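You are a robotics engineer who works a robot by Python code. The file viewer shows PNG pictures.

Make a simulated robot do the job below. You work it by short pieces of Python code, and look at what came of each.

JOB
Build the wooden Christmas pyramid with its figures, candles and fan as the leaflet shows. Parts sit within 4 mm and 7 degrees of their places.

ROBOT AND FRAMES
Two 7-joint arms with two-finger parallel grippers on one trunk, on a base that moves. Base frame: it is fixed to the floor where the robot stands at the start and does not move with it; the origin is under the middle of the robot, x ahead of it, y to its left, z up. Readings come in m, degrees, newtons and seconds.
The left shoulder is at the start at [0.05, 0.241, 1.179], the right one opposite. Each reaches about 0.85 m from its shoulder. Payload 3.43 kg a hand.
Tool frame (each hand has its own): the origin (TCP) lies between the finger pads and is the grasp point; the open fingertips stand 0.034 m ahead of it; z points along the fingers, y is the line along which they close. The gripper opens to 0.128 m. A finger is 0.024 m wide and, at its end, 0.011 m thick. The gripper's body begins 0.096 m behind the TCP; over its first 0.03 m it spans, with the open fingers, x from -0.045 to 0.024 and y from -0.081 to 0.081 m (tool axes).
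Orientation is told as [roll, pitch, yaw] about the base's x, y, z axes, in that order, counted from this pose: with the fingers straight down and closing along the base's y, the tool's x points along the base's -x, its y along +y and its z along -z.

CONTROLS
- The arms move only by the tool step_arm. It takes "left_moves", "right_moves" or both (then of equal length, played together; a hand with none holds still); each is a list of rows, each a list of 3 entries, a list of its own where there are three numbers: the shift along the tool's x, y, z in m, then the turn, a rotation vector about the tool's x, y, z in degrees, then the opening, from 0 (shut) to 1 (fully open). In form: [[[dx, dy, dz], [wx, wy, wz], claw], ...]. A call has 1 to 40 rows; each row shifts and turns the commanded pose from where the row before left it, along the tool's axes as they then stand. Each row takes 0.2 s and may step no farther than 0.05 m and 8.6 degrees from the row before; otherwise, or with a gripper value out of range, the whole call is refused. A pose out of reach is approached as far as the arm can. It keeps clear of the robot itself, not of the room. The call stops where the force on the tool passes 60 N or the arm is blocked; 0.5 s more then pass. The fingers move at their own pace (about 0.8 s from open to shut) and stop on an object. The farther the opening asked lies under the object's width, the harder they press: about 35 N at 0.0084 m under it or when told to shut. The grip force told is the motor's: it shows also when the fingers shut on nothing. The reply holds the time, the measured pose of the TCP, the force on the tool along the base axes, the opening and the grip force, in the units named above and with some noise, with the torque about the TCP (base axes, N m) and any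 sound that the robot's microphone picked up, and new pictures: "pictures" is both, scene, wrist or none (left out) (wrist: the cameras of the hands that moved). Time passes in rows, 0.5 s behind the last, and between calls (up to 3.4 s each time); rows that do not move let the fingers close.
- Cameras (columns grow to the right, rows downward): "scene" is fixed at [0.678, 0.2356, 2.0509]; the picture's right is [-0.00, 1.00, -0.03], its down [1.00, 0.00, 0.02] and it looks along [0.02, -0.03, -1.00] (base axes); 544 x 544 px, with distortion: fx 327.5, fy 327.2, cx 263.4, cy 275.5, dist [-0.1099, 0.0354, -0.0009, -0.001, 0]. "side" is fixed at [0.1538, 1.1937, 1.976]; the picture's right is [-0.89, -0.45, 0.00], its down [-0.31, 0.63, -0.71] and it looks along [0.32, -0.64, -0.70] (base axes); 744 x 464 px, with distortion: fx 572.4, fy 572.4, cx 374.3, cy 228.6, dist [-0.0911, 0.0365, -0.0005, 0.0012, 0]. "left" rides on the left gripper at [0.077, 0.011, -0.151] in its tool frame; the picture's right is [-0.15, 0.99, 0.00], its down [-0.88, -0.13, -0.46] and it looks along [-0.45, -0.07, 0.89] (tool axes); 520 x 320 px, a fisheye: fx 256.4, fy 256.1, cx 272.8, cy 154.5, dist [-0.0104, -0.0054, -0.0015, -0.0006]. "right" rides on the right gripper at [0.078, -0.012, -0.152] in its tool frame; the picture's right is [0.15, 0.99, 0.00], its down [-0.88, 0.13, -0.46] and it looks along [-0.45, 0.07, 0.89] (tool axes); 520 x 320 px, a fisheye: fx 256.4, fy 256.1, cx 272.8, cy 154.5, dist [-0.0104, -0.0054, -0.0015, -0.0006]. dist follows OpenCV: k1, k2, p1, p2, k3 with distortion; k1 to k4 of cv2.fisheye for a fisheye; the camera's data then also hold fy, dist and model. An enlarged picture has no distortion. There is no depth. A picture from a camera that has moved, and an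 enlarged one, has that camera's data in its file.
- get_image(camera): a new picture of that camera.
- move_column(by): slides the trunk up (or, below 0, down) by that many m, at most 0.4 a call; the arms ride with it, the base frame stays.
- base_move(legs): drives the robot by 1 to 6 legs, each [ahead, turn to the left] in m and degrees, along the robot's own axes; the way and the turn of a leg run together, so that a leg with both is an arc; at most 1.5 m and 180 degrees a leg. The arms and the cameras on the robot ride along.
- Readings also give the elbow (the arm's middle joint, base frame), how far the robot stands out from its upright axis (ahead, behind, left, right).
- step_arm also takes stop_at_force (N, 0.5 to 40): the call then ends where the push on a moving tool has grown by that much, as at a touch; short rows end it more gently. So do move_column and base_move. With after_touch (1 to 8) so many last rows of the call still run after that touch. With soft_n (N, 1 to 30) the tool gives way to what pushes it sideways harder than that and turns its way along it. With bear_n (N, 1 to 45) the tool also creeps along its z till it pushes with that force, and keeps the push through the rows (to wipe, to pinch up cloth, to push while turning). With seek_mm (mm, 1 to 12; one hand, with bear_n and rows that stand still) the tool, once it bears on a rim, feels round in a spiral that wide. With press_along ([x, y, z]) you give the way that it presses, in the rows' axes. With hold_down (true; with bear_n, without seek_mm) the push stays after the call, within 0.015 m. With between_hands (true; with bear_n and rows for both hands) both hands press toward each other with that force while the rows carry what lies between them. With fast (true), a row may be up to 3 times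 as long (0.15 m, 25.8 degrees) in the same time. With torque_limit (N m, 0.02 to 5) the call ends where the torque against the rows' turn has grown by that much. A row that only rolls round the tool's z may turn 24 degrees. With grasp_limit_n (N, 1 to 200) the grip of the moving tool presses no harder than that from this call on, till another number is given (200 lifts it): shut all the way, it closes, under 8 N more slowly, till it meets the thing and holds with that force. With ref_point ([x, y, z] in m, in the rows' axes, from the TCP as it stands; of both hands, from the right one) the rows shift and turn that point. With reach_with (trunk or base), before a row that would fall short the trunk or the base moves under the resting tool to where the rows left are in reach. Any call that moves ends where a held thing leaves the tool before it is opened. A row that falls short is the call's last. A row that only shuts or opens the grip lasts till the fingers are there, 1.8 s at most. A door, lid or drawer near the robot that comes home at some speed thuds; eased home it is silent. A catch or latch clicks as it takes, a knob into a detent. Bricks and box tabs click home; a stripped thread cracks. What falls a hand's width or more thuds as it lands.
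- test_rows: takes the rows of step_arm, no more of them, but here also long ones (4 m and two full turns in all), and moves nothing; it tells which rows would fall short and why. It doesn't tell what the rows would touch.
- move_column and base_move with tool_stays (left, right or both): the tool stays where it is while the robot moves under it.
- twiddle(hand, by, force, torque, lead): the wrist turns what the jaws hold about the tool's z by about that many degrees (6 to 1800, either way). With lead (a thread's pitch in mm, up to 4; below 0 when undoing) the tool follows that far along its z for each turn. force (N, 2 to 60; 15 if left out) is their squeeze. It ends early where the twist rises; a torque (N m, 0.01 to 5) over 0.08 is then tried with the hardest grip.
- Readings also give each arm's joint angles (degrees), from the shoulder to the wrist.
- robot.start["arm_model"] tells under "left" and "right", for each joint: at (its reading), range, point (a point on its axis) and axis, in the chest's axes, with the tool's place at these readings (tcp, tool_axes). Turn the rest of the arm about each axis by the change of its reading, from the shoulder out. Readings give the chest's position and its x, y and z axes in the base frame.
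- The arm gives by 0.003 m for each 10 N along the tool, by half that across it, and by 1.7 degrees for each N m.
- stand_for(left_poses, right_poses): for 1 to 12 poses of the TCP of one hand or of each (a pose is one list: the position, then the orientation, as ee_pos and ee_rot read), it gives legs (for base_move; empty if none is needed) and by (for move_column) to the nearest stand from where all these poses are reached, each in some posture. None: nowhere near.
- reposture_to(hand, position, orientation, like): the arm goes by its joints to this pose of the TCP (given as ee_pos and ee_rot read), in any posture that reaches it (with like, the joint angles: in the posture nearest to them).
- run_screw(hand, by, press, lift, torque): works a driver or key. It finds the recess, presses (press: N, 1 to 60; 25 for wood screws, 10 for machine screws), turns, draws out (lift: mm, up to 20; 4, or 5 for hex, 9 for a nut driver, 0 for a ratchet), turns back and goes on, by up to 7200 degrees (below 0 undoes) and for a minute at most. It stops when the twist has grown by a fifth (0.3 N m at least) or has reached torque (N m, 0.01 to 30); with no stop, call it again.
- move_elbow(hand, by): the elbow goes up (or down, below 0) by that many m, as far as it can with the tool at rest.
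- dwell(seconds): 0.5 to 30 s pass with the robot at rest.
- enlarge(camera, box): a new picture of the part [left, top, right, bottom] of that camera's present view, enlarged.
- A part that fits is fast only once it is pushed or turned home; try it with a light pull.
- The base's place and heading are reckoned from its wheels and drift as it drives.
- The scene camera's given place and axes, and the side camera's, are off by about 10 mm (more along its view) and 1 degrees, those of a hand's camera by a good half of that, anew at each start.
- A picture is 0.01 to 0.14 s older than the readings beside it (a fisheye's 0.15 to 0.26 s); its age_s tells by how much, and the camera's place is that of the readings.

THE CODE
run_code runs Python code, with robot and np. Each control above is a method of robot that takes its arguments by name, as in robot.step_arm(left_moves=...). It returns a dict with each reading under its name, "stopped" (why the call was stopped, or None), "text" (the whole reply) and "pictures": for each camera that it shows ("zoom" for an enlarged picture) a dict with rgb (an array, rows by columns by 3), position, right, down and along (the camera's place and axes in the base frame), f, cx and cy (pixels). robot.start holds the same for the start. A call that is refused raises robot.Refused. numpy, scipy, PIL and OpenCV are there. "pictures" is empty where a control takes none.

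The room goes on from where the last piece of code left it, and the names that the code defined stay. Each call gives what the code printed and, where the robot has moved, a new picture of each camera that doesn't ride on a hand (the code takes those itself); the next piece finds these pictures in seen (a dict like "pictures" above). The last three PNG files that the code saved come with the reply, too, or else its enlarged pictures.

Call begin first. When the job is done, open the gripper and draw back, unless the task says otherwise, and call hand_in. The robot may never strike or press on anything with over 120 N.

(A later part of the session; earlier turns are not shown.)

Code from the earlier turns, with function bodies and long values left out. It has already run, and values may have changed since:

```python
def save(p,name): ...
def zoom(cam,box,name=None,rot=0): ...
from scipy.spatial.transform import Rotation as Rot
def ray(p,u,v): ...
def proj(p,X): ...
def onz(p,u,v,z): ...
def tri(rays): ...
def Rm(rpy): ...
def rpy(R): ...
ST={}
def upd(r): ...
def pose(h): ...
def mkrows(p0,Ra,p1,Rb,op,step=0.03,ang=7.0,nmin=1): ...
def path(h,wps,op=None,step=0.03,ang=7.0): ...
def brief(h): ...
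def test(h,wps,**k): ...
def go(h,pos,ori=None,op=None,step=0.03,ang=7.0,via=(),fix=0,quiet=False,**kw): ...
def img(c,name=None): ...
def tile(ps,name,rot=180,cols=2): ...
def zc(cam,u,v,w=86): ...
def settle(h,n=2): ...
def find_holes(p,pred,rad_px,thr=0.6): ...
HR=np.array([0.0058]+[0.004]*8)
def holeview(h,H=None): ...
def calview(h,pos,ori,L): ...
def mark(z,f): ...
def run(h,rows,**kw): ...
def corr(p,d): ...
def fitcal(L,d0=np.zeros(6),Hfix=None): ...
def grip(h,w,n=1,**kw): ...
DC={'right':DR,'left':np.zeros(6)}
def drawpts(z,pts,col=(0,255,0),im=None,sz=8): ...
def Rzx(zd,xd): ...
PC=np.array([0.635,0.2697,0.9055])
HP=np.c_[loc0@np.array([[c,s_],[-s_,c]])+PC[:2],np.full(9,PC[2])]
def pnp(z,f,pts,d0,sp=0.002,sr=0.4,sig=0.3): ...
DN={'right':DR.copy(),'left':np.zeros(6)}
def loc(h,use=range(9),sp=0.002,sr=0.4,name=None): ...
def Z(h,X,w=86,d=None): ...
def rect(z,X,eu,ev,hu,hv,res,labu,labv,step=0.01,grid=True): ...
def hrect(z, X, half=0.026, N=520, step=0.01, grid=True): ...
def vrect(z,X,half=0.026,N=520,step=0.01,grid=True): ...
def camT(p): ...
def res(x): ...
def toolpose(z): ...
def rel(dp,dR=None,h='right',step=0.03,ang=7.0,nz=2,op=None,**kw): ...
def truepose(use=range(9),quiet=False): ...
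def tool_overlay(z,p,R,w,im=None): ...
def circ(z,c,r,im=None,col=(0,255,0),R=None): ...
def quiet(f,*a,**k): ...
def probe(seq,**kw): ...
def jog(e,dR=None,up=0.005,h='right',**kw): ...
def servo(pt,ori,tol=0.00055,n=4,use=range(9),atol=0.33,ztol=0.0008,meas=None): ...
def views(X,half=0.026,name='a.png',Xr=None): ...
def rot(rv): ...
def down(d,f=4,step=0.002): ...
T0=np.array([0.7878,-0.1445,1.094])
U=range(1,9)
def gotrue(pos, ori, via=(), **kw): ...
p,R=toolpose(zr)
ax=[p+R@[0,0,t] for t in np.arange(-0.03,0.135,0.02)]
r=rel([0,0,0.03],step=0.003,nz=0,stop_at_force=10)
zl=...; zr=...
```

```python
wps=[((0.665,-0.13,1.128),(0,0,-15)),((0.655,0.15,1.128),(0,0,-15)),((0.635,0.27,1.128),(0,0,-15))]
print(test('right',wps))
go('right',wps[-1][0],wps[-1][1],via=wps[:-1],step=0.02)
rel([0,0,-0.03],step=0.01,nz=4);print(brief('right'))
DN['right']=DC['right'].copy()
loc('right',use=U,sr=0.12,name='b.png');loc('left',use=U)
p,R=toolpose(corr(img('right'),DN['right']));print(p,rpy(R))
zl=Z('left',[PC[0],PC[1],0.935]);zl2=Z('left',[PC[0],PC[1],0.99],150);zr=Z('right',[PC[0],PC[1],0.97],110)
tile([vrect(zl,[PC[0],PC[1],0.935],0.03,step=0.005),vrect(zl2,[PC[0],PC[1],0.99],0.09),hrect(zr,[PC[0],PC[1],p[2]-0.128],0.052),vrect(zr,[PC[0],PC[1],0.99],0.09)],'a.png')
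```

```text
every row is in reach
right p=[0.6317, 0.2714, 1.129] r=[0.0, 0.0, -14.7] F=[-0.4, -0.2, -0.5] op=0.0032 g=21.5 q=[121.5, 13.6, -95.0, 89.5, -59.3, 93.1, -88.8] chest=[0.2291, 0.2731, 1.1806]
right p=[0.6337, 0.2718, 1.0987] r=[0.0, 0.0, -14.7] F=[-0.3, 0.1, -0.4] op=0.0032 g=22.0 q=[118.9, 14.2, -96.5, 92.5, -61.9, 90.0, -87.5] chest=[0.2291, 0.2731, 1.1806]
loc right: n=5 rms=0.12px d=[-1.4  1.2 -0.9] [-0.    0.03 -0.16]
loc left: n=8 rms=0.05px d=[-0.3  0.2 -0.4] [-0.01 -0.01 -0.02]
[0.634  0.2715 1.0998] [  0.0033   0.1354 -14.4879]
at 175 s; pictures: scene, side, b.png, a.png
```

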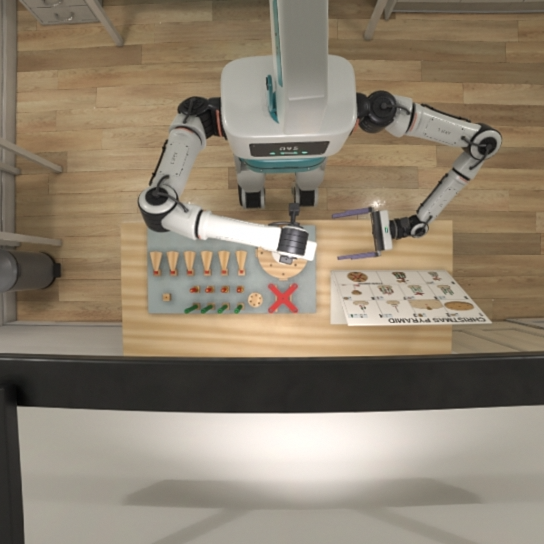

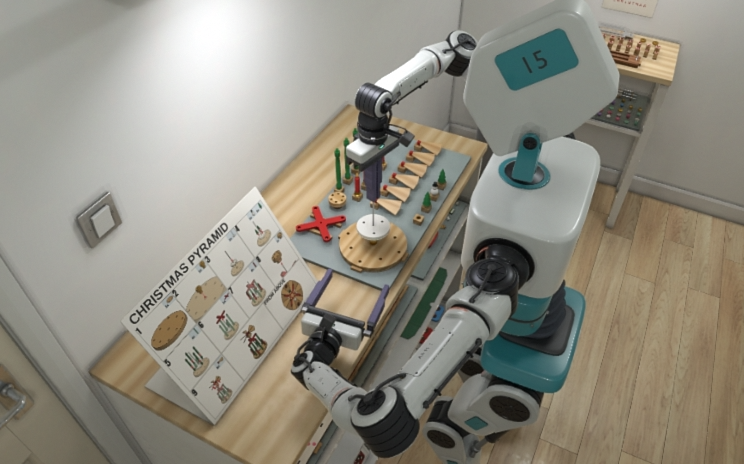

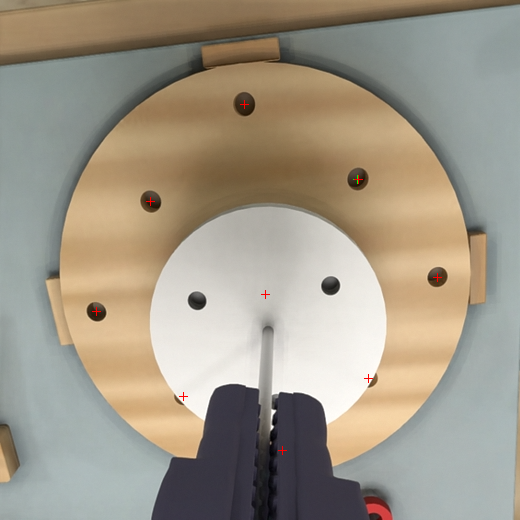

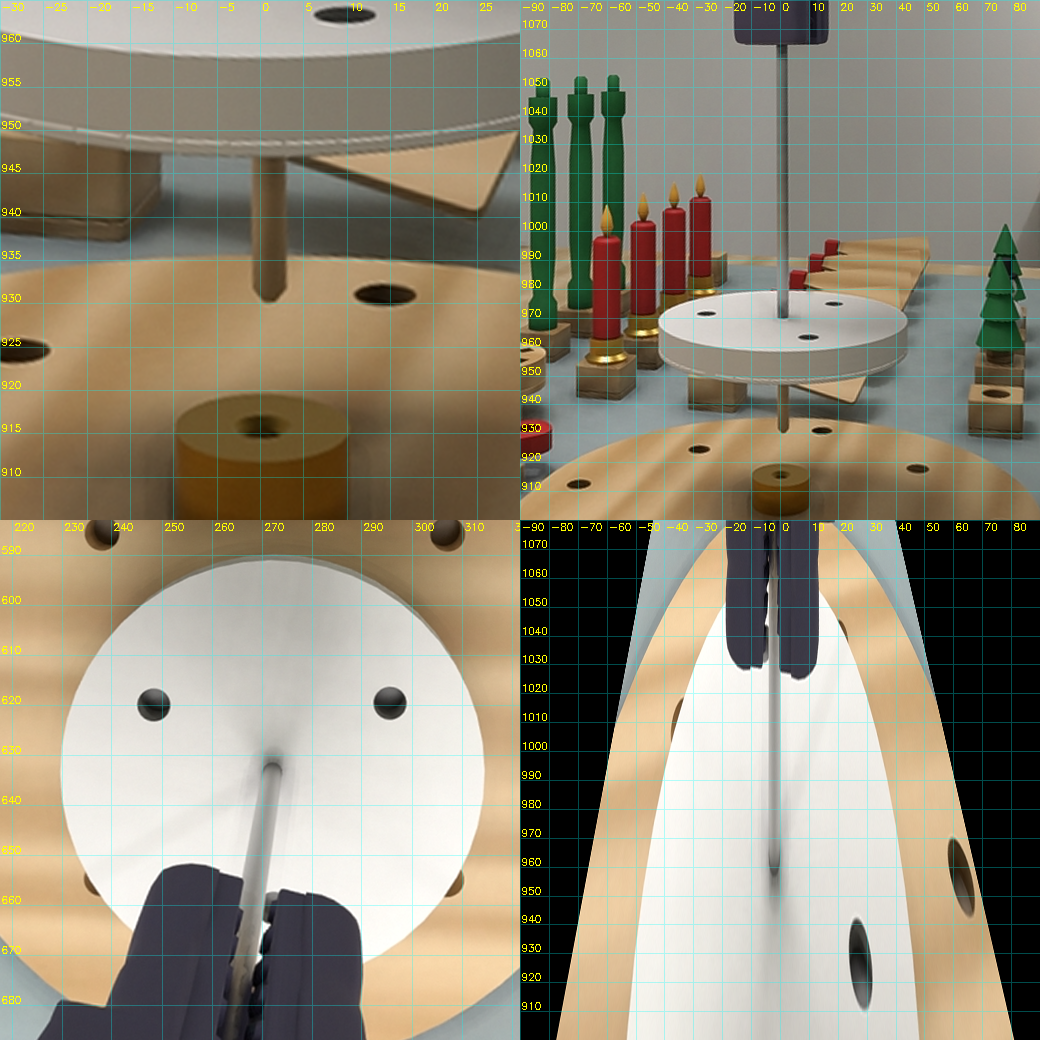

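```python
def lat2xy(zs,X,lats):
    A=[]
    for z in zs:
        n=np.array(X,float)-z['position'];n[2]=0;n/=np.linalg.norm(n);A.append(np.cross(n,[0,0,1.])[:2])
    return np.linalg.lstsq(np.array(A),np.array(lats,float),rcond=None)[0]
d=lat2xy([zl,zr],PC,[0.8,-2.0]);print(d)
rel([-d[0]/1000,-d[1]/1000,-0.010],step=0.005,nz=4)
loc('right',use=U,sr=0.12);loc('left',use=U)
p,R=toolpose(corr(img('right'),DN['right']));print(p,rpy(R))
zl=Z('left',[PC[0],PC[1],0.935]);zr=Z('right',[PC[0],PC[1],0.97],86)
tile([vrect(zl,[PC[0],PC[1],0.925],0.02,step=0.002),vrect(zr,[PC[0],PC[1],0.965],0.02,step=0.002)],'a.png')
```

```text
[-1.3594  2.2945]
loc right: n=6 rms=0.18px d=[ 1.1  0.7 -0. ] [ 0.02  0.09 -0.13]
loc left: n=8 rms=0.05px d=[-0.3  0.2 -0.5] [-0.01 -0.01 -0.01]
[0.6352 0.2692 1.0881] [ -0.174    0.107  -14.5072]
at 177 s; pictures: scene, side, a.png
```

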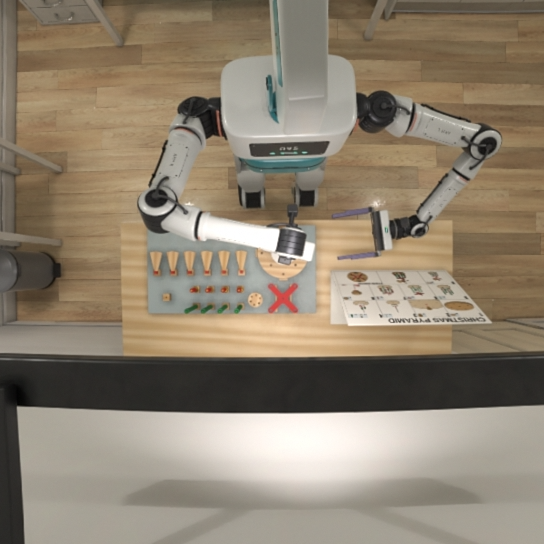

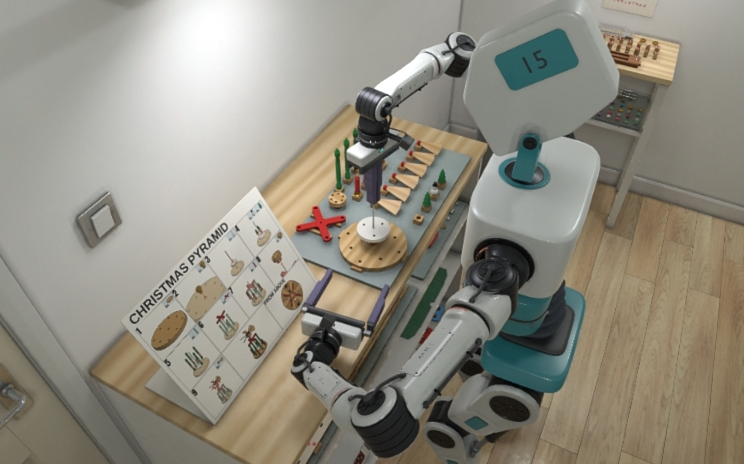

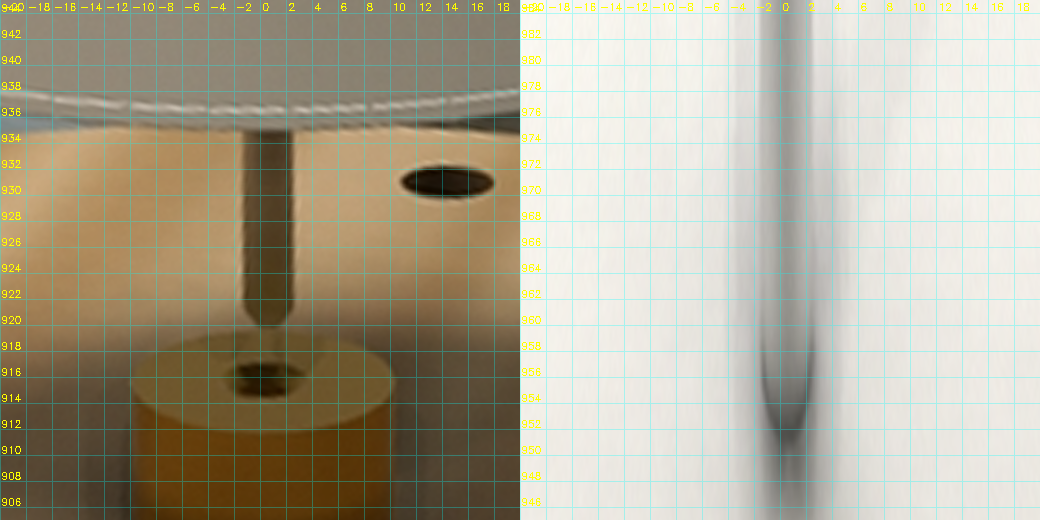

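```python
r=down(0.032,f=4)
p,R=quiet(truepose,U);print(p,rpy(R))
zl=Z('left',[PC[0],PC[1],0.935],110)
save(vrect(zl,[PC[0],PC[1],0.935],0.052,step=0.005),'a.png')
```

```text
>> stopped in row 15 (right hand): the force on the tool changed by as much as was asked; the commanded pose now lies on the row's line, as far along as the tool got
STOPPED stopped in row 15 (right hand): the force on the tool changed by as much as was asked; the commanded pose now lies on the row's line, as far along as the tool got
right p=[0.6342, 0.2678, 1.064] r=[0.1, -0.1, -14.7] F=[0.8, -0.5, 0.2] op=0.0032 g=21.3 q=[116.6, 14.9, -99.2, 95.8, -64.7, 85.9, -86.4] chest=[0.2296, 0.2725, 1.1805] [0.01, -0.08, -0.02]
[0.6346 0.2691 1.0648] [ -0.036   -0.0553 -14.47  ]
at 181 s; pictures: scene, side, a.png
```

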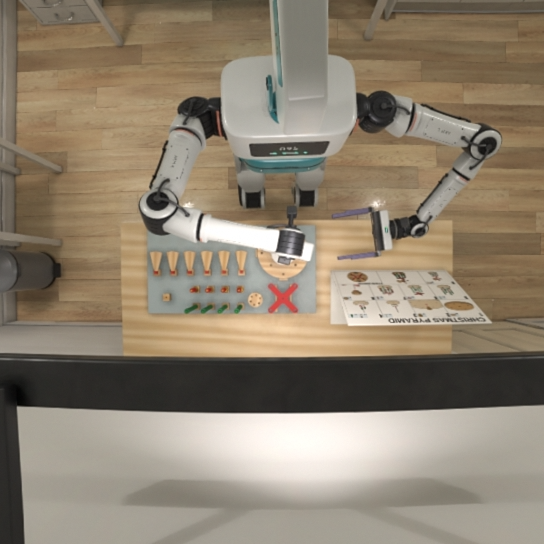

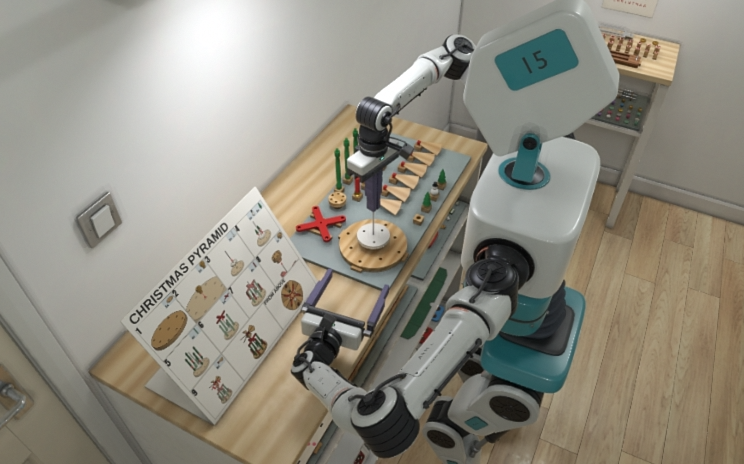

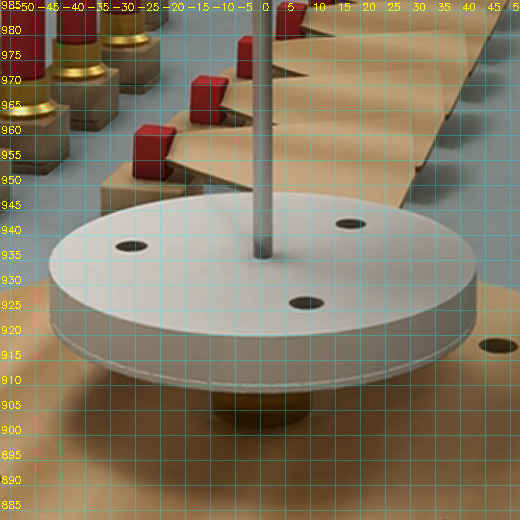

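```python
grip('right',0.03,1);settle('right',2);print(brief('right'))
rel([0,0,0.085],step=0.015,nz=0)
go('right',(0.66,0.27,1.16),(0,0,0),op=0.05/0.128);settle('right',4)
loc('right',use=U,sr=0.12);loc('left',use=U)
zl=Z('left',[PC[0],PC[1],1.0],170);zr=Z('right',[PC[0],PC[1],0.935],86)
tile([vrect(zl,[PC[0],PC[1],1.01],0.104),hrect(zr,[PC[0],PC[1],0.9355],0.052)],'a.png')
```

```text
right p=[0.6328, 0.2687, 1.0641] r=[0.1, -0.1, -14.7] F=[-0.2, 0.3, -0.5] op=0.0302 g=0.0 q=[116.6, 15.0, -99.2, 96.0, -64.6, 85.9, -86.2] chest=[0.2296, 0.2725, 1.1805]
right p=[0.6601, 0.2688, 1.1598] r=[0.0, 0.5, -0.2] F=[-0.4, 0.1, -0.8] op=0.0505 g=0.0 q=[120.9, 11.4, -92.3, 79.4, -60.2, 99.3, -108.8] chest=[0.2278, 0.2737, 1.1808]
loc right: n=8 rms=0.09px d=[-0.2  0.3 -0.9] [ 0.02  0.06 -0.17]
loc left: n=7 rms=4.64px d=[-0.9  1.2 -0.5] [0.14 0.09 0.02]
at 186 s; pictures: scene, side, a.png
```

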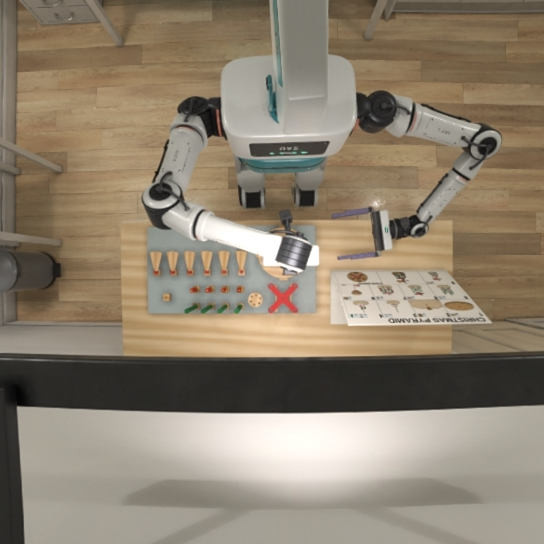

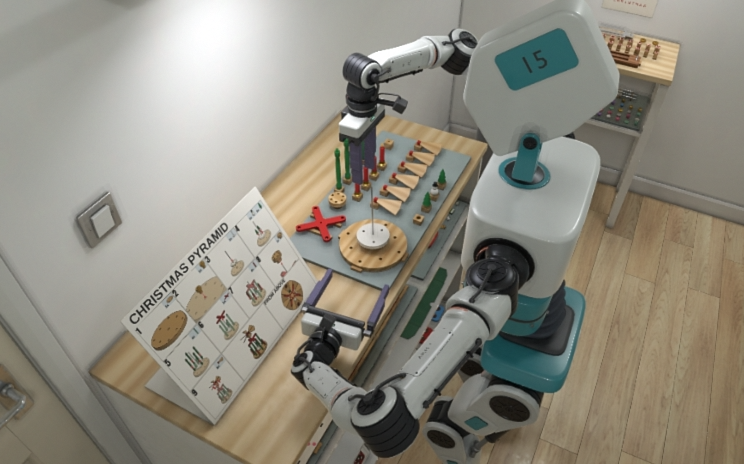

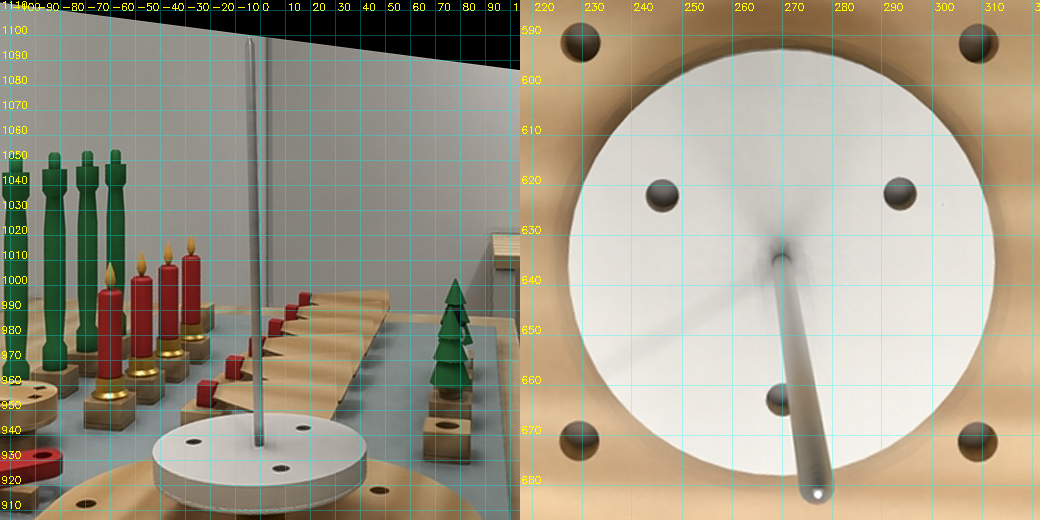

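```python
def pnp_r(z,f,pts,d0,sp,sr):
    f=list(f)
    for it in range(5):
        d,rms,n=pnp(z,f,pts,d0,sp,sr)
        pr=proj(corr(z,d),pts);e=np.array([0 if q is None else np.hypot(q[0]-a[0],q[1]-a[1]) for q,a in zip(f,pr)])
        if e.max()<0.5 or n<=3: break
        f[int(e.argmax())]=None
    return d,rms,n,f
U=range(1,9)
def loc(h,use=U,sp=0.002,sr=0.12,name=None,d0=None):
    d0=DC[h] if d0 is None else d0
    p=corr(img(h),d0);uv=proj(p,HP);c=(uv.min(0)+uv.max(0))/2;w=min(np.ptp(uv,axis=0).max()+40,318)
    z=zc(h,*c,w);zz=corr(z,d0);pr=proj(zz,HP)
    v=HP-zz['position'];dist=v@zz['along'];el=np.abs(v[:,2])/np.linalg.norm(v,axis=1)
    f=find_holes(z,pr,HR*z['f']/dist*np.sqrt(el))
    f=[q if (i in use and q is not None and np.hypot(q[0]-pr[i][0],q[1]-pr[i][1])<0.007*z['f']/dist[i]) else None for i,q in enumerate(f)]
    if sum(q is not None for q in f)==0:
        DN[h]=d0.copy();print('loc',h,'NO HOLES');return d0
    d,rms,n,f=pnp_r(z,f,HP,d0,sp,sr);DN[h]=d;LOCQ[h]=(n,rms)
    if name: save(drawpts(corr(z,d),HP,(255,0,0),mark(z,f)),name)
    print(f'loc {h}: n={n} rms={rms:.2f}px d={((d-DC[h])[:3]*1000).round(1)} {np.degrees((d-DC[h])[3:]).round(2)}')
    return d
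LOCQ={}
DC['right'][5]+=np.radians(-0.0)
def truepose(use=U):
    loc('right',use=use);return toolpose(corr(img('right'),DN['right']))
loc('left')
TILT=18
cT=np.array([0.004,0,0.030])
def tcp_for(X,ori,c): return np.array(X)-Rm(ori)@c
FIG=[np.array([0.5652,0.0752,0.9138]),np.array([0.565,0.0222,0.917]),np.array([0.565,-0.031,0.9138])]
for yaw in(-90,):
    o=(0,-TILT,yaw)
    print(test('right',[((0.62,0.15,1.16),(0,0,-45)),(tcp_for(FIG[0]+[0,0,0.08],o,cT),o),(tcp_for(FIG[0],o,cT),o),(tcp_for(FIG[2],o,cT),o)]))
for ang,yaw in((120,-60),(-120,60),(-120,45)):
    o=(0,-TILT,yaw);X=PC+[0.027*np.cos(np.radians(ang)),0.027*np.sin(np.radians(ang)),0.038]
    print(ang,yaw,test('right',[(tcp_for(X+[0,0,0.08],o,cT),o),(tcp_for(X,o,cT),o)]))
o=(0,-TILT,-180);X=PC+[0.027,0,0.038]
print(test('right',[((0.66,0.27,1.16),(0,0,-90)),(tcp_for(X+[0,0,0.08],o,cT),o),(tcp_for(X,o,cT),o)],ang=8.4))
```

```text
loc left: n=6 rms=0.03px d=[-0.3  0.2 -0.6] [-0.01 -0.01 -0.01]
every row is in reach
120 -60 every row is in reach
-120 60 every row is in reach
-120 45 every row is in reach
every row is in reach
at 186 s; pictures: scene, side, 559_zoom.png
```

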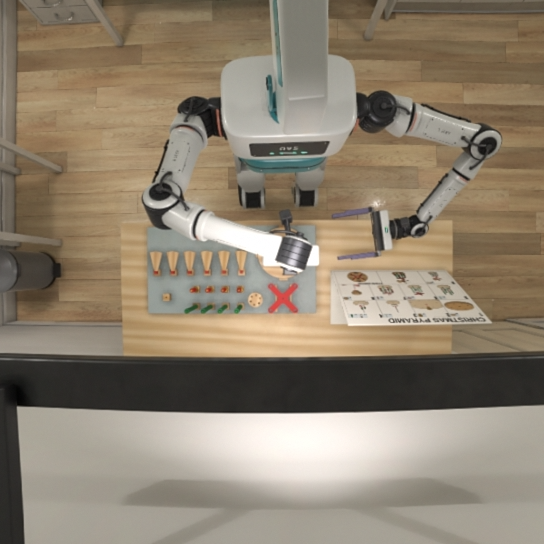

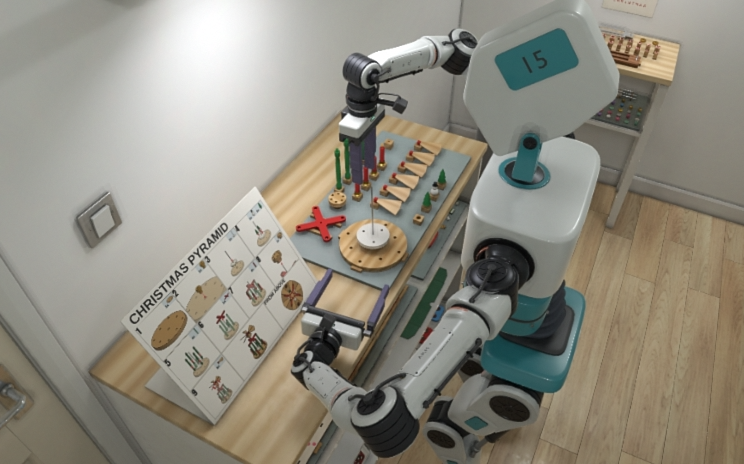

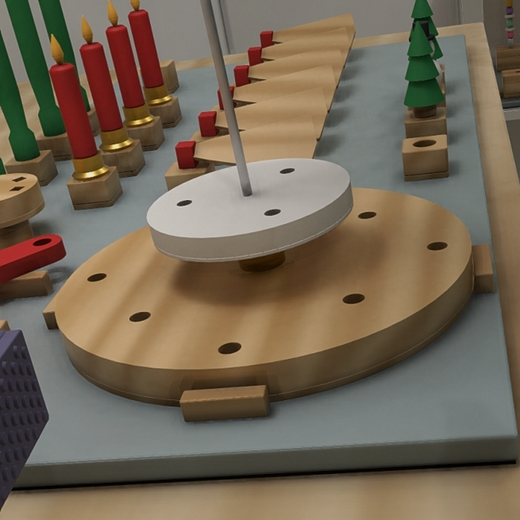

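```python
def boxpts(x,y,z,d=0.004):
    g=[np.linspace(a,b,max(2,int(np.ceil((b-a)/d))+1)) for a,b in(x,y,z)]
    G=np.stack(np.meshgrid(*g,indexing='ij'),-1)
    m=np.zeros(G.shape[:3],bool);m[[0,-1]]=1;m[:,[0,-1]]=1;m[:,:,[0,-1]]=1
    return G[m]
BODY=np.vstack([boxpts((-.045,.024),(-.081,.081),(-.126,-.096)),boxpts((-.055,.05),(-.09,.09),(-.2,-.126),.006),boxpts((.05,.105),(-.04,.016),(-.19,-.135),.006),boxpts((-.05,.05),(-.05,.05),(-.29,-.2),.01)])
def handpts(w):
    F=[]
    for s in(-1,1):
        for zz,t in(((-.007,.0345),.011),((-.05,-.007),.019),((-.096,-.05),.023)):
            a,b=sorted([s*w/2,s*(w/2+t)]);F.append(boxpts((-.0125,.0125),(a,b),zz,.003))
    return np.vstack(F+[BODY])
OBS={'shaft':(PC[0],PC[1],0.006,0.9,1.099),'disc':(PC[0],PC[1],0.043,0.9,0.937),'plate':(PC[0],PC[1],0.093,0.8,0.9055),'hub':(0.7985,0.1725,0.026,0.8,0.92),'cross':(0.794,0.2665,0.072,0.8,0.908),
 'f0':(0.5652,0.0752,0.012,0.8,0.958),'f1':(0.565,0.0222,0.012,0.8,0.955),'f2':(0.565,-0.031,0.012,0.8,0.958)}
PILP=[(0.8212,0.1185),(0.8208,0.066),(0.8215,0.013),(0.8218,-0.0403)];CANP=[(0.7606,0.1179),(0.7607,0.0652),(0.7606,0.013),(0.7603,-0.0393)]
BLP=[(0.7,0.1225-0.0602*i) for i in range(6)]
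for i in range(4): OBS[f'p{i}']=PILP[i]+(0.008,0.8,1.049);OBS[f'c{i}']=CANP[i]+(0.008,0.8,0.986)
for i in range(6): OBS[f'b{i}']=BLP[i]+(0.008,0.8,0.919);OBS[f'bb{i}']=(0.65,BLP[i][1],0.027,0.8,0.925)
LH=boxpts((-.045,.024),(-.081,.081),(-.126,-.096),.008)
def clear(P,skip=()):
    best=(9,None)
    for k,(x,y,r,z0,z1) in OBS.items():
        if k in skip: continue
        dr=np.hypot(P[:,0]-x,P[:,1]-y)-r;dz=np.maximum(P[:,2]-z1,z0-P[:,2])
        d=np.where((dr<0)&(dz<0),np.maximum(dr,dz),np.hypot(np.maximum(dr,0),np.maximum(dz,0))).min()
        if d<best[0]: best=(d,k)
    d=P[:,2].min()-0.8915
    if d<best[0]: best=(d,'mat')
    m=(P[:,1]>0.43)&(P[:,2]<1.17)
    if m.any():
        d=((0.683-P[m,0])*0.877+(P[m,2]-0.886)*0.48).min()
        if d<best[0]: best=(d,'leaflet')
    if 'left' not in skip:
        from scipy.spatial import cKDTree
        pl,Rl=pose('left');Q=pl+handpts(ST['left_opening'])[::3]@Rl.T
        d=cKDTree(Q).query(P[::3],distance_upper_bound=0.1)[0].min()
        if d<best[0]: best=(d,'left')
    return best
HELD=None
def check(wps,w=None,skip=(),start=None):
    p,R=pose('right') if start is None else start
    w=ST['right_opening'] if w is None else w
    P0=handpts(w)
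    if HELD is not None: P0=np.vstack([P0,HELD])
    out=[]
    for pos,o in wps:
        p1=np.array(pos,float);R1=Rm(o) if np.shape(o)==(3,) else o;rv=Rot.from_matrix(R.T@R1).as_rotvec()
        n=int(max(2,np.linalg.norm(p1-p)/0.008,np.degrees(np.linalg.norm(rv))/4))
        b=min((clear(p+(p1-p)*t+P0@(R@Rot.from_rotvec(rv*t).as_matrix()).T,skip) for t in np.linspace(0,1,n+1)),key=lambda a:a[0])
        out.append((round(b[0]*1000,1),b[1]));p,R=p1,R1
    return out
def fly(wps,w=None,skip=(),minc=4,step=0.025,ang=7.0,**kw):
    c=check(wps,None if w is None else max(w,ST['right_opening']),skip);print('clear',c)
    if min(a for a,_ in c)<minc: raise RuntimeError('too close')
    op=None if w is None else w/0.128
    rows,_,_=path('right',wps,op,step,ang)
    t=robot.test_rows(right_moves=path('right',wps,op,1.0,60)[0])['text']
    if 'every row is in reach' not in t: raise RuntimeError(t)
    r=run('right',rows,**kw)
    if r['stopped']: raise RuntimeError(r['stopped'])
    settle('right',3);print(brief('right'));return r
o=(0,-TILT,-90)
fly([((0.62,0.12,1.16),(0,0,-20)),((0.60,0.08,1.12),(0,-10,-90)),(tcp_for(FIG[0]+[0,0,0.06],o,cT),o)],w=0.036)
DN['right']=DC['right'].copy()
zr=Z('right',FIG[0]+[0,-0.02,0.02],110);zl=Z('left',FIG[0]+[0,0,0.04])
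im=zr['rgb'].copy()
for F,r_ in zip(FIG,(0.012,0.011,0.012)): circ(zr,F,r_,im)
tile([im,circ(zl,FIG[0],0.012)],'a.png')
```

```text
clear [(np.float64(26.2), 'shaft'), (np.float64(109.5), 'shaft'), (np.float64(16.7), 'f0')]
right p=[0.5644, 0.0823, 1.001] r=[0.0, -17.9, -89.9] F=[0.4, -0.1, -0.1] op=0.0359 g=0.2 q=[125.6, 34.6, -117.7, 126.9, -71.6, 86.8, -7.1] chest=[0.2281, 0.273, 1.1796]
at 192 s; pictures: scene, side, a.png
```

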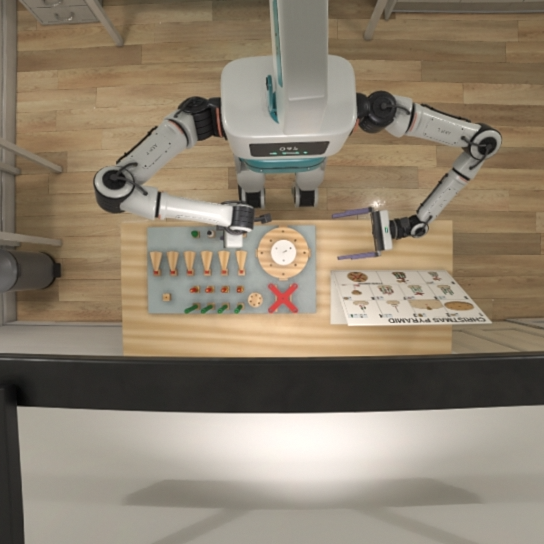

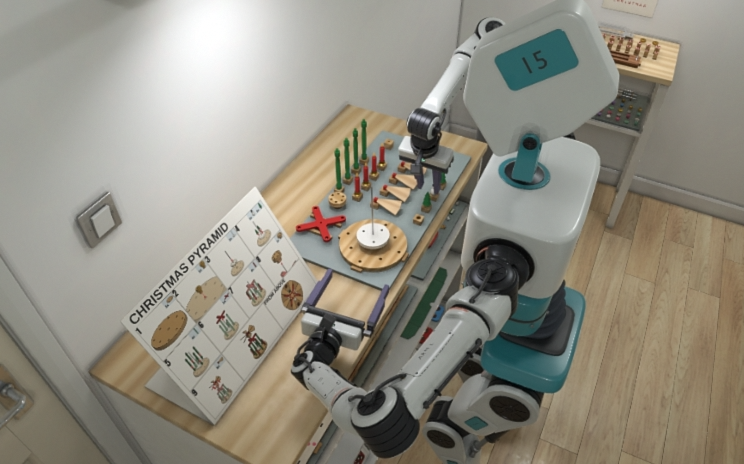

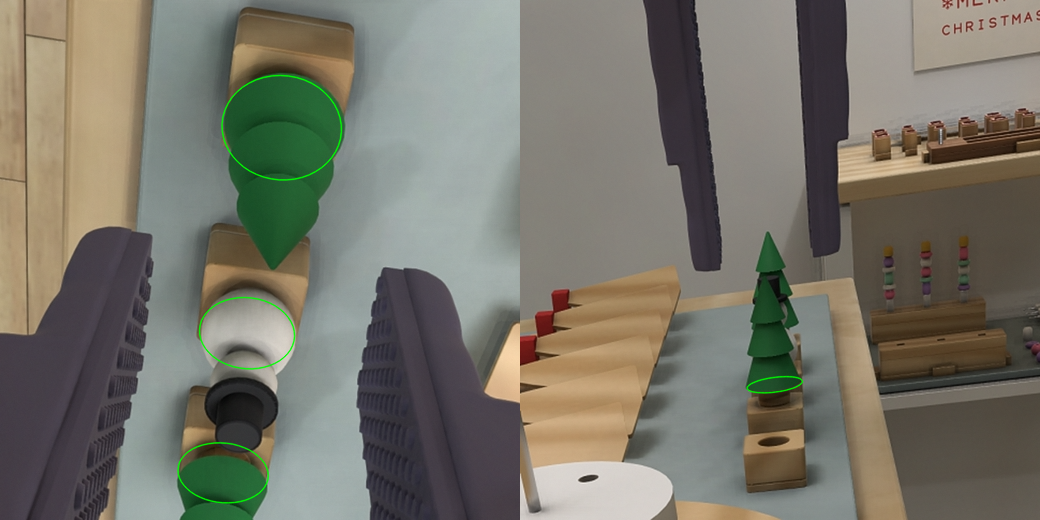

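```python
def lookpick(X,r_,c,name='a.png',w=86,left=True):
    zr=Z('right',X,w);p,R=toolpose(zr);C=p+R@c
    print('contact pt',C,'rpy',rpy(R).round(2))
    ims=[drawpts(zr,[C],(255,0,0),circ(zr,C,r_,col=(255,255,0)))]
    if left:
        zl=Z('left',X);ims.append(drawpts(zl,[C],(255,0,0),tool_overlay(zl,p,R,ST['right_opening'])))
    tile(ims,name);return zr,C
rel([0.0012,0,-0.045],step=0.01,nz=0,stop_at_force=4)
p,R=pose('right');e=tcp_for(FIG[0],o,cT)-p
rel([0,0,e[2]+0.0005],step=0.004,nz=0,stop_at_force=4);settle('right',3);print(brief('right'))
zr,C=lookpick(FIG[0],0.012,cT)
```

```text
right p=[0.5675, 0.0816, 0.9435] r=[0.0, -17.9, -89.9] F=[-0.4, 0.1, -0.4] op=0.0359 g=0.0 q=[119.1, 32.2, -123.0, 127.2, -80.2, 80.8, -3.4] chest=[0.2281, 0.273, 1.1795]
contact pt [0.566  0.0783 0.9154] rpy [  0.06 -17.86 -89.83]
at 196 s; pictures: scene, side, a.png
```

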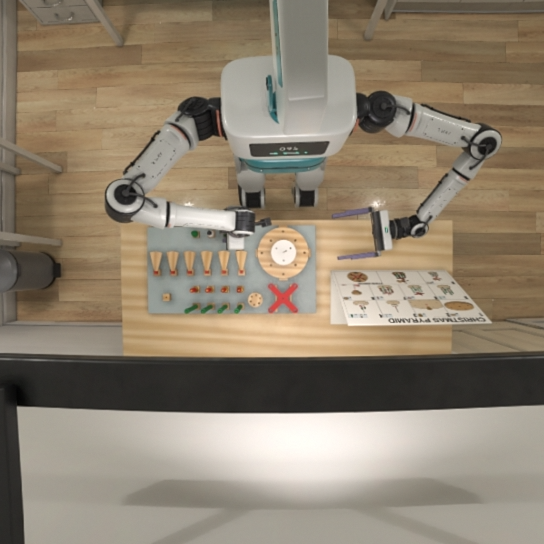

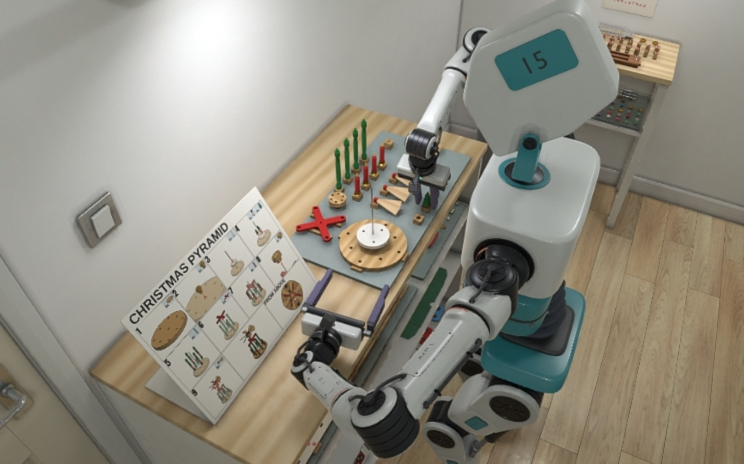

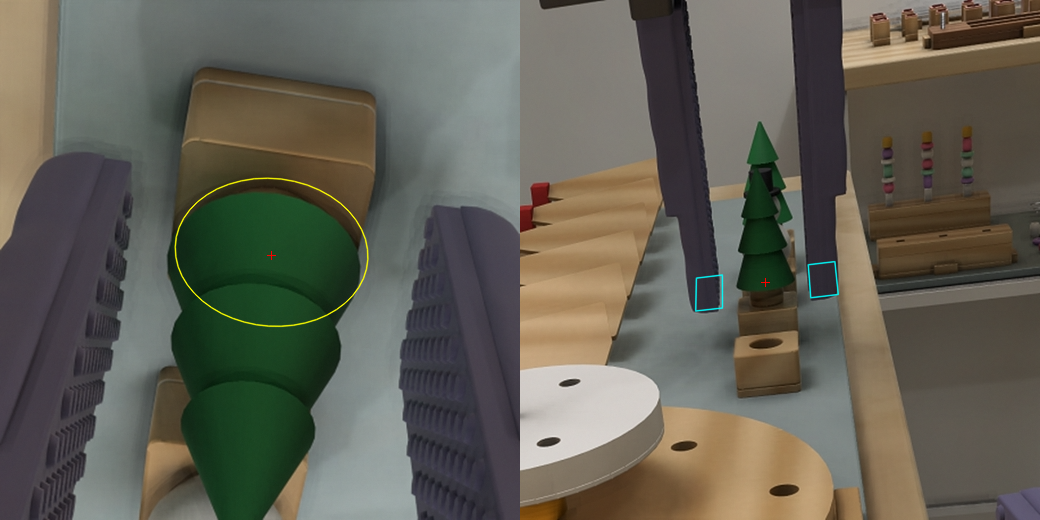

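```python
rel([-0.0007,-0.0025,-0.001],nz=3);print(brief('right'))
grip('right',0.0,1,grasp_limit_n=15);settle('right',3);print(brief('right'))
zr,C=lookpick(FIG[0],0.012,cT)
r=rel([0,0,0.02],step=0.003,nz=0,stop_at_force=8);print(brief('right'))
rel([0,0,0.04],step=0.015,nz=3);print(brief('right'))
zr,C=lookpick(FIG[0]+[0,0,0.06],0.012,cT,name='b.png')
```

```text
right p=[0.5645, 0.0773, 0.9433] r=[0.0, -17.9, -89.9] F=[0.8, -0.3, 0.0] op=0.0359 g=0.1 q=[119.1, 32.8, -123.3, 127.6, -80.6, 80.7, -3.5] chest=[0.2281, 0.273, 1.1795]
right p=[0.5645, 0.0774, 0.9434] r=[0.0, -17.9, -89.9] F=[-0.2, -0.1, 0.4] op=0.0238 g=14.0 q=[119.1, 32.8, -123.3, 127.6, -80.6, 80.7, -3.5] chest=[0.2281, 0.273, 1.1795]
contact pt [0.5649 0.074  0.9134] rpy [  0.08 -17.87 -89.87]
   >> stopped in row 3 (right hand): the force on the tool changed by as much as was asked; the commanded pose now lies on the row's line, as far along as the tool got
STOPPED stopped in row 3 (right hand): the force on the tool changed by as much as was asked; the commanded pose now lies on the row's line, as far along as the tool got
right p=[0.5644, 0.0797, 0.9444] r=[0.1, -17.8, -89.9] F=[-0.3, -0.5, 0.2] op=0.0227 g=13.5 q=[119.2, 32.9, -123.2, 127.9, -80.7, 80.8, -3.4] chest=[0.2281, 0.273, 1.1795]
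right p=[0.5659, 0.0784, 0.9851] r=[0.0, -17.8, -89.9] F=[0.0, -0.1, -0.4] op=0.0227 g=13.3 q=[123.5, 34.5, -119.2, 127.4, -74.5, 85.2, -6.2] chest=[0.2281, 0.2731, 1.1795]
contact pt [0.5651 0.0739 0.9548] rpy [  0.1  -17.86 -89.89]
at 201 s; pictures: scene, side, a.png, b.png
```

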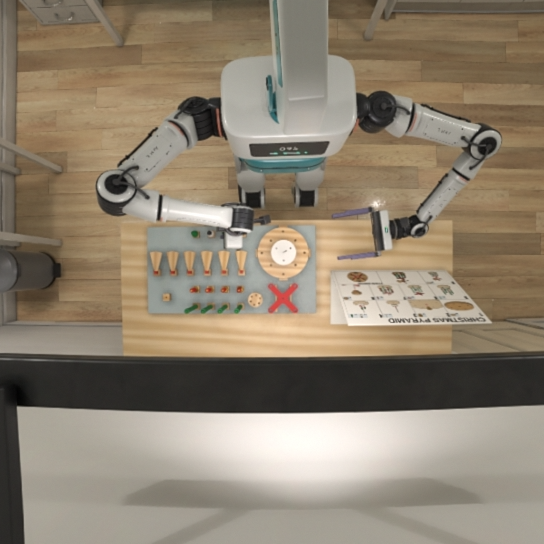

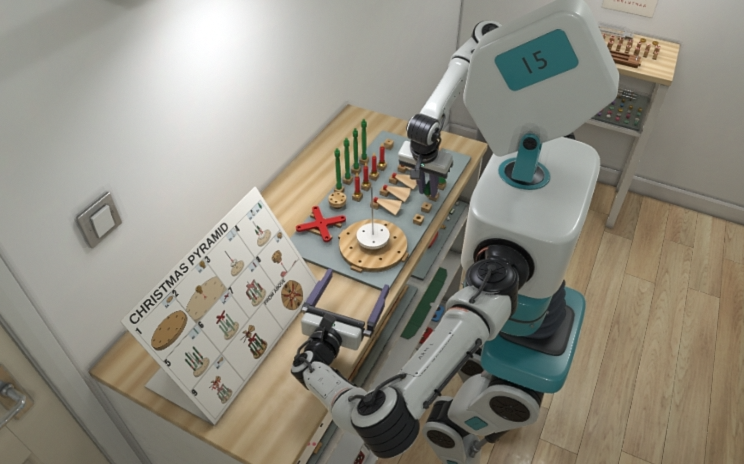

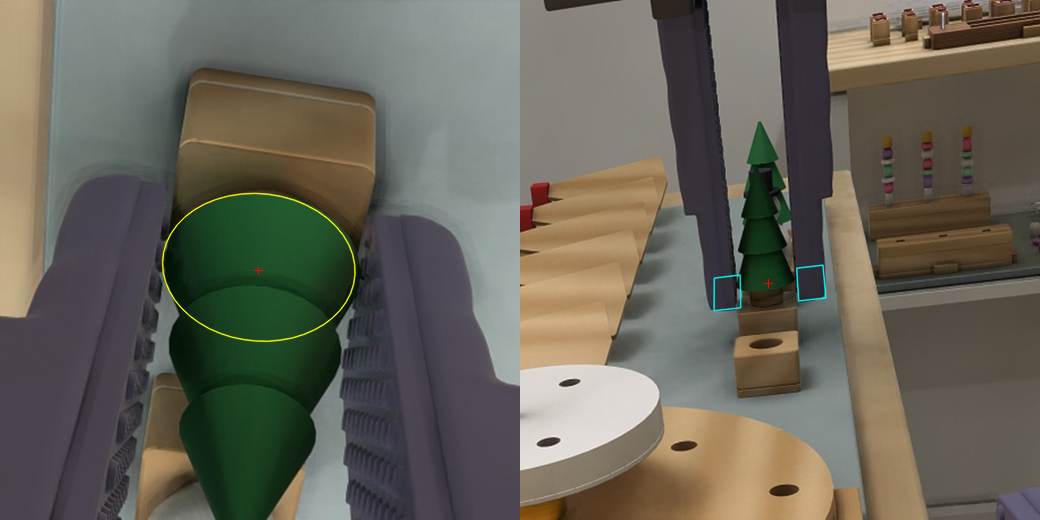

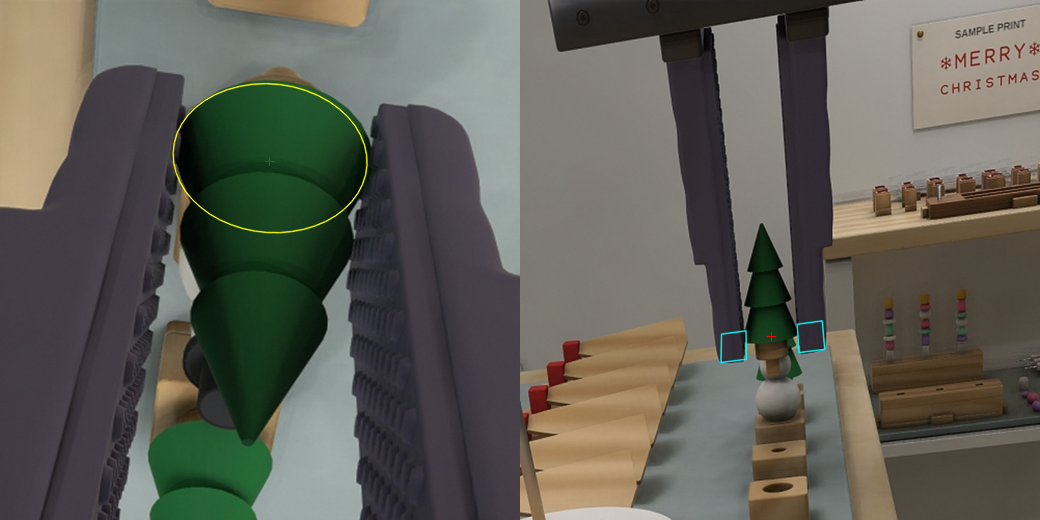

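```python
del OBS['f0']
def cylpts(c,ax,r,t0,t1,d=0.003):
    ax=np.array(ax,float);a=np.cross(ax,[0,1,0.1]);a/=np.linalg.norm(a);b=np.cross(ax,a)
    return np.array([c+ax*t+r*(np.cos(q)*a+np.sin(q)*b) for t in np.linspace(t0,t1,int((t1-t0)/d)+2) for q in np.linspace(0,2*np.pi,max(8,int(6.28*r/d)),endpoint=False)])
upT=Rm((0,-TILT,0)).T@np.array([0,0,1.])
HELD=np.vstack([cylpts(cT,upT,0.012,0,0.045),cylpts(cT,upT,0.007,-0.008,0),cylpts(cT,upT,0.003,-0.018,0)])
TH={a:PC+[0.0275*np.cos(np.radians(a)),0.0275*np.sin(np.radians(a)),0.030] for a in(0,120,-120)}
o=(0,-TILT,-179.5)
fly([((0.60,0.12,1.07),(0,-TILT,-90)),((0.70,0.19,1.11),(0,-TILT,-135)),((0.71,0.27,1.09),o),(tcp_for(TH[0]+[0.002,0,0.04],o,cT),o)])
loc('right',name='b.png');loc('left')
p,R=toolpose(corr(img('right'),DN['right']));C=p+R@cT;print(C,rpy(R))
zl=Z('left',C-[0,0,0.005]);zr=Z('right',C-[0,0,0.01],100)
tile([vrect(zl,[C[0],C[1],C[2]-0.01],0.039,step=0.005),vrect(zr,[C[0],C[1],C[2]-0.0],0.052,step=0.005),zl['rgb'],zr['rgb']],'a.png')
```

```text
clear [(np.float64(23.3), 'f1'), (np.float64(64.2), 'shaft'), (np.float64(39.5), 'shaft'), (np.float64(10.6), 'shaft')]
right p=[0.6677, 0.2683, 1.0035] r=[0.0, -17.8, -179.4] F=[0.0, 0.3, 0.1] op=0.0227 g=13.9 q=[115.8, 3.6, -121.6, 71.9, -39.9, 83.5, 53.1] chest=[0.2285, 0.2719, 1.1779]
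loc right: n=5 rms=0.14px d=[-0.  -1.5 -0.2] [ 0.03  0.14 -0.14]
loc left: n=6 rms=0.04px d=[-0.3  0.2 -0.5] [-0.01 -0.01 -0.  ]
[0.6645 0.2707 0.9726] [  -0.0918  -17.9188 -179.4197]
at 207 s; pictures: scene, side, b.png, a.png
```

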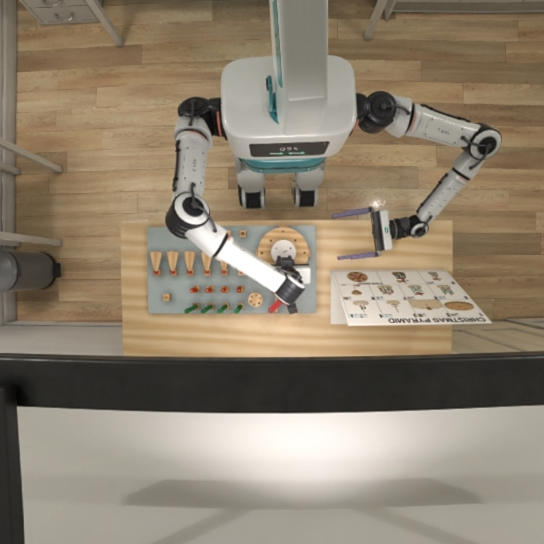

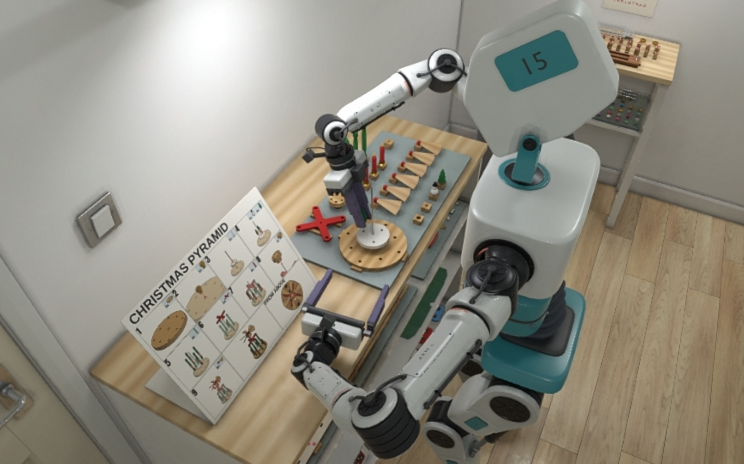

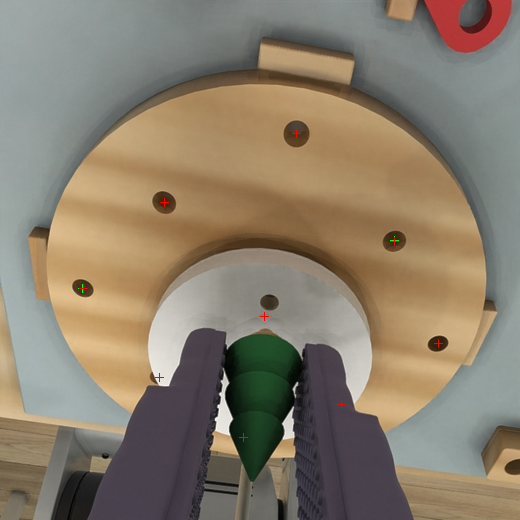

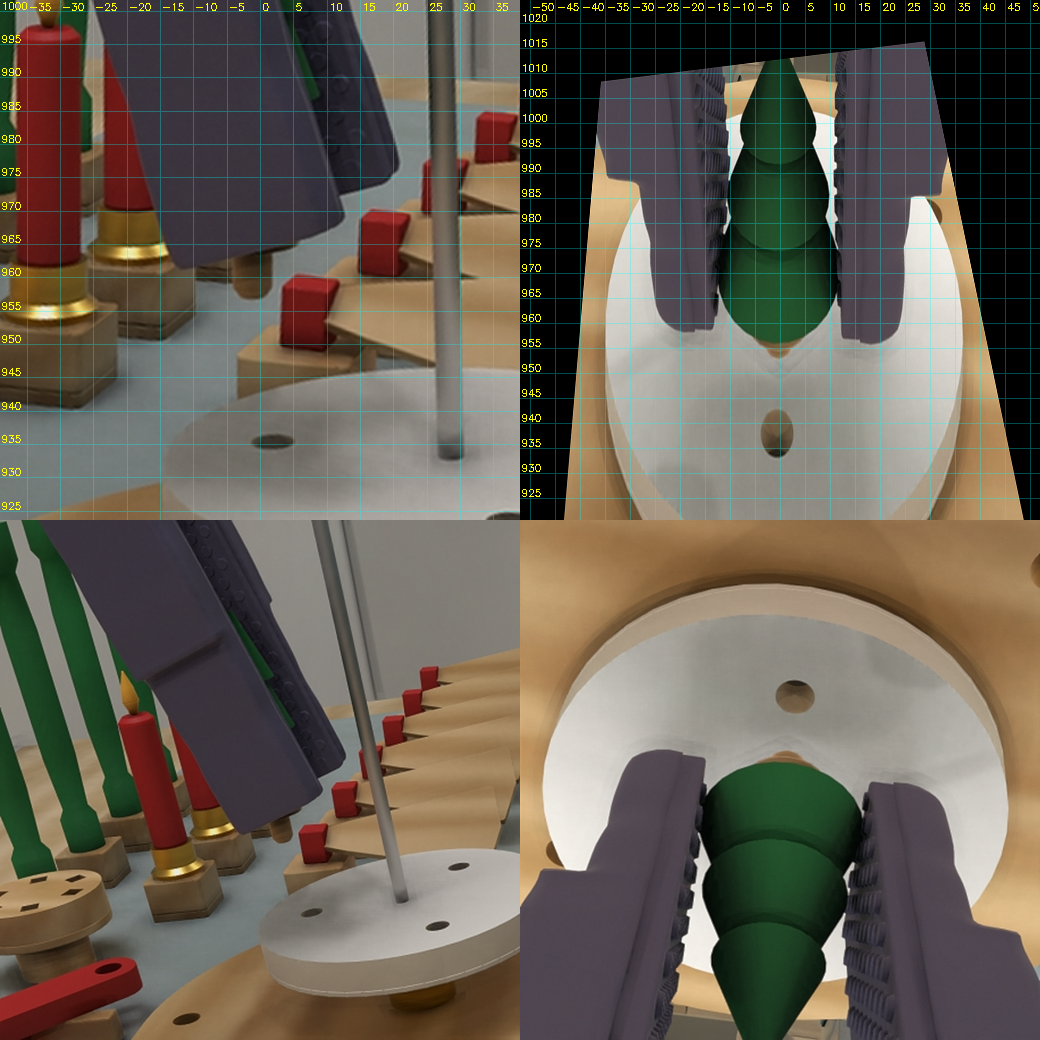

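```python
d=lat2xy([zl,zr],C,[3.1,-0.3]);print(d)
rel([d[0]/1000,d[1]/1000,-0.017],step=0.005,nz=4)
def fine(X,half=0.012,name='a.png',extra=None,Xr=None):
    quiet(loc,'right');quiet(loc,'left');print(LOCQ)
    p,R=toolpose(corr(img('right'),DN['right']));print('tcp',p,rpy(R).round(2))
    X=np.array(X,float);zl=Z('left',X);zr=Z('right',X)
    ims=[vrect(zl,X,half,step=0.002),vrect(zr,X if Xr is None else Xr,half*1.5,step=0.002)]
    tile(ims+(extra(zl,zr,p,R) if extra else []),name);return zl,zr,p,R
def treeov(zl,zr,p,R):
    C=p+R@cT;u=R@upT;z2=Z('right',C+u*0.015,120);im=z2['rgb'].copy()
    for h,r_ in((0,0.012),(0.0145,0.0098),(0.028,0.0075)): circ(z2,C+u*h,r_,im,(255,255,0))
    return [drawpts(z2,[C+u*0.0442],(255,0,0),im)]
X=TH[0]+[0,0,0.003];zl,zr,p,R=fine(X,extra=treeov)
```

```text
[-3.0965 -0.4904]
{'left': (6, 0.036913955347837396), 'right': (5, 0.22062682371508088)}
tcp [0.6661 0.272  0.9846] [  -0.02  -17.79 -179.39]
at 209 s; pictures: scene, side, a.png
```

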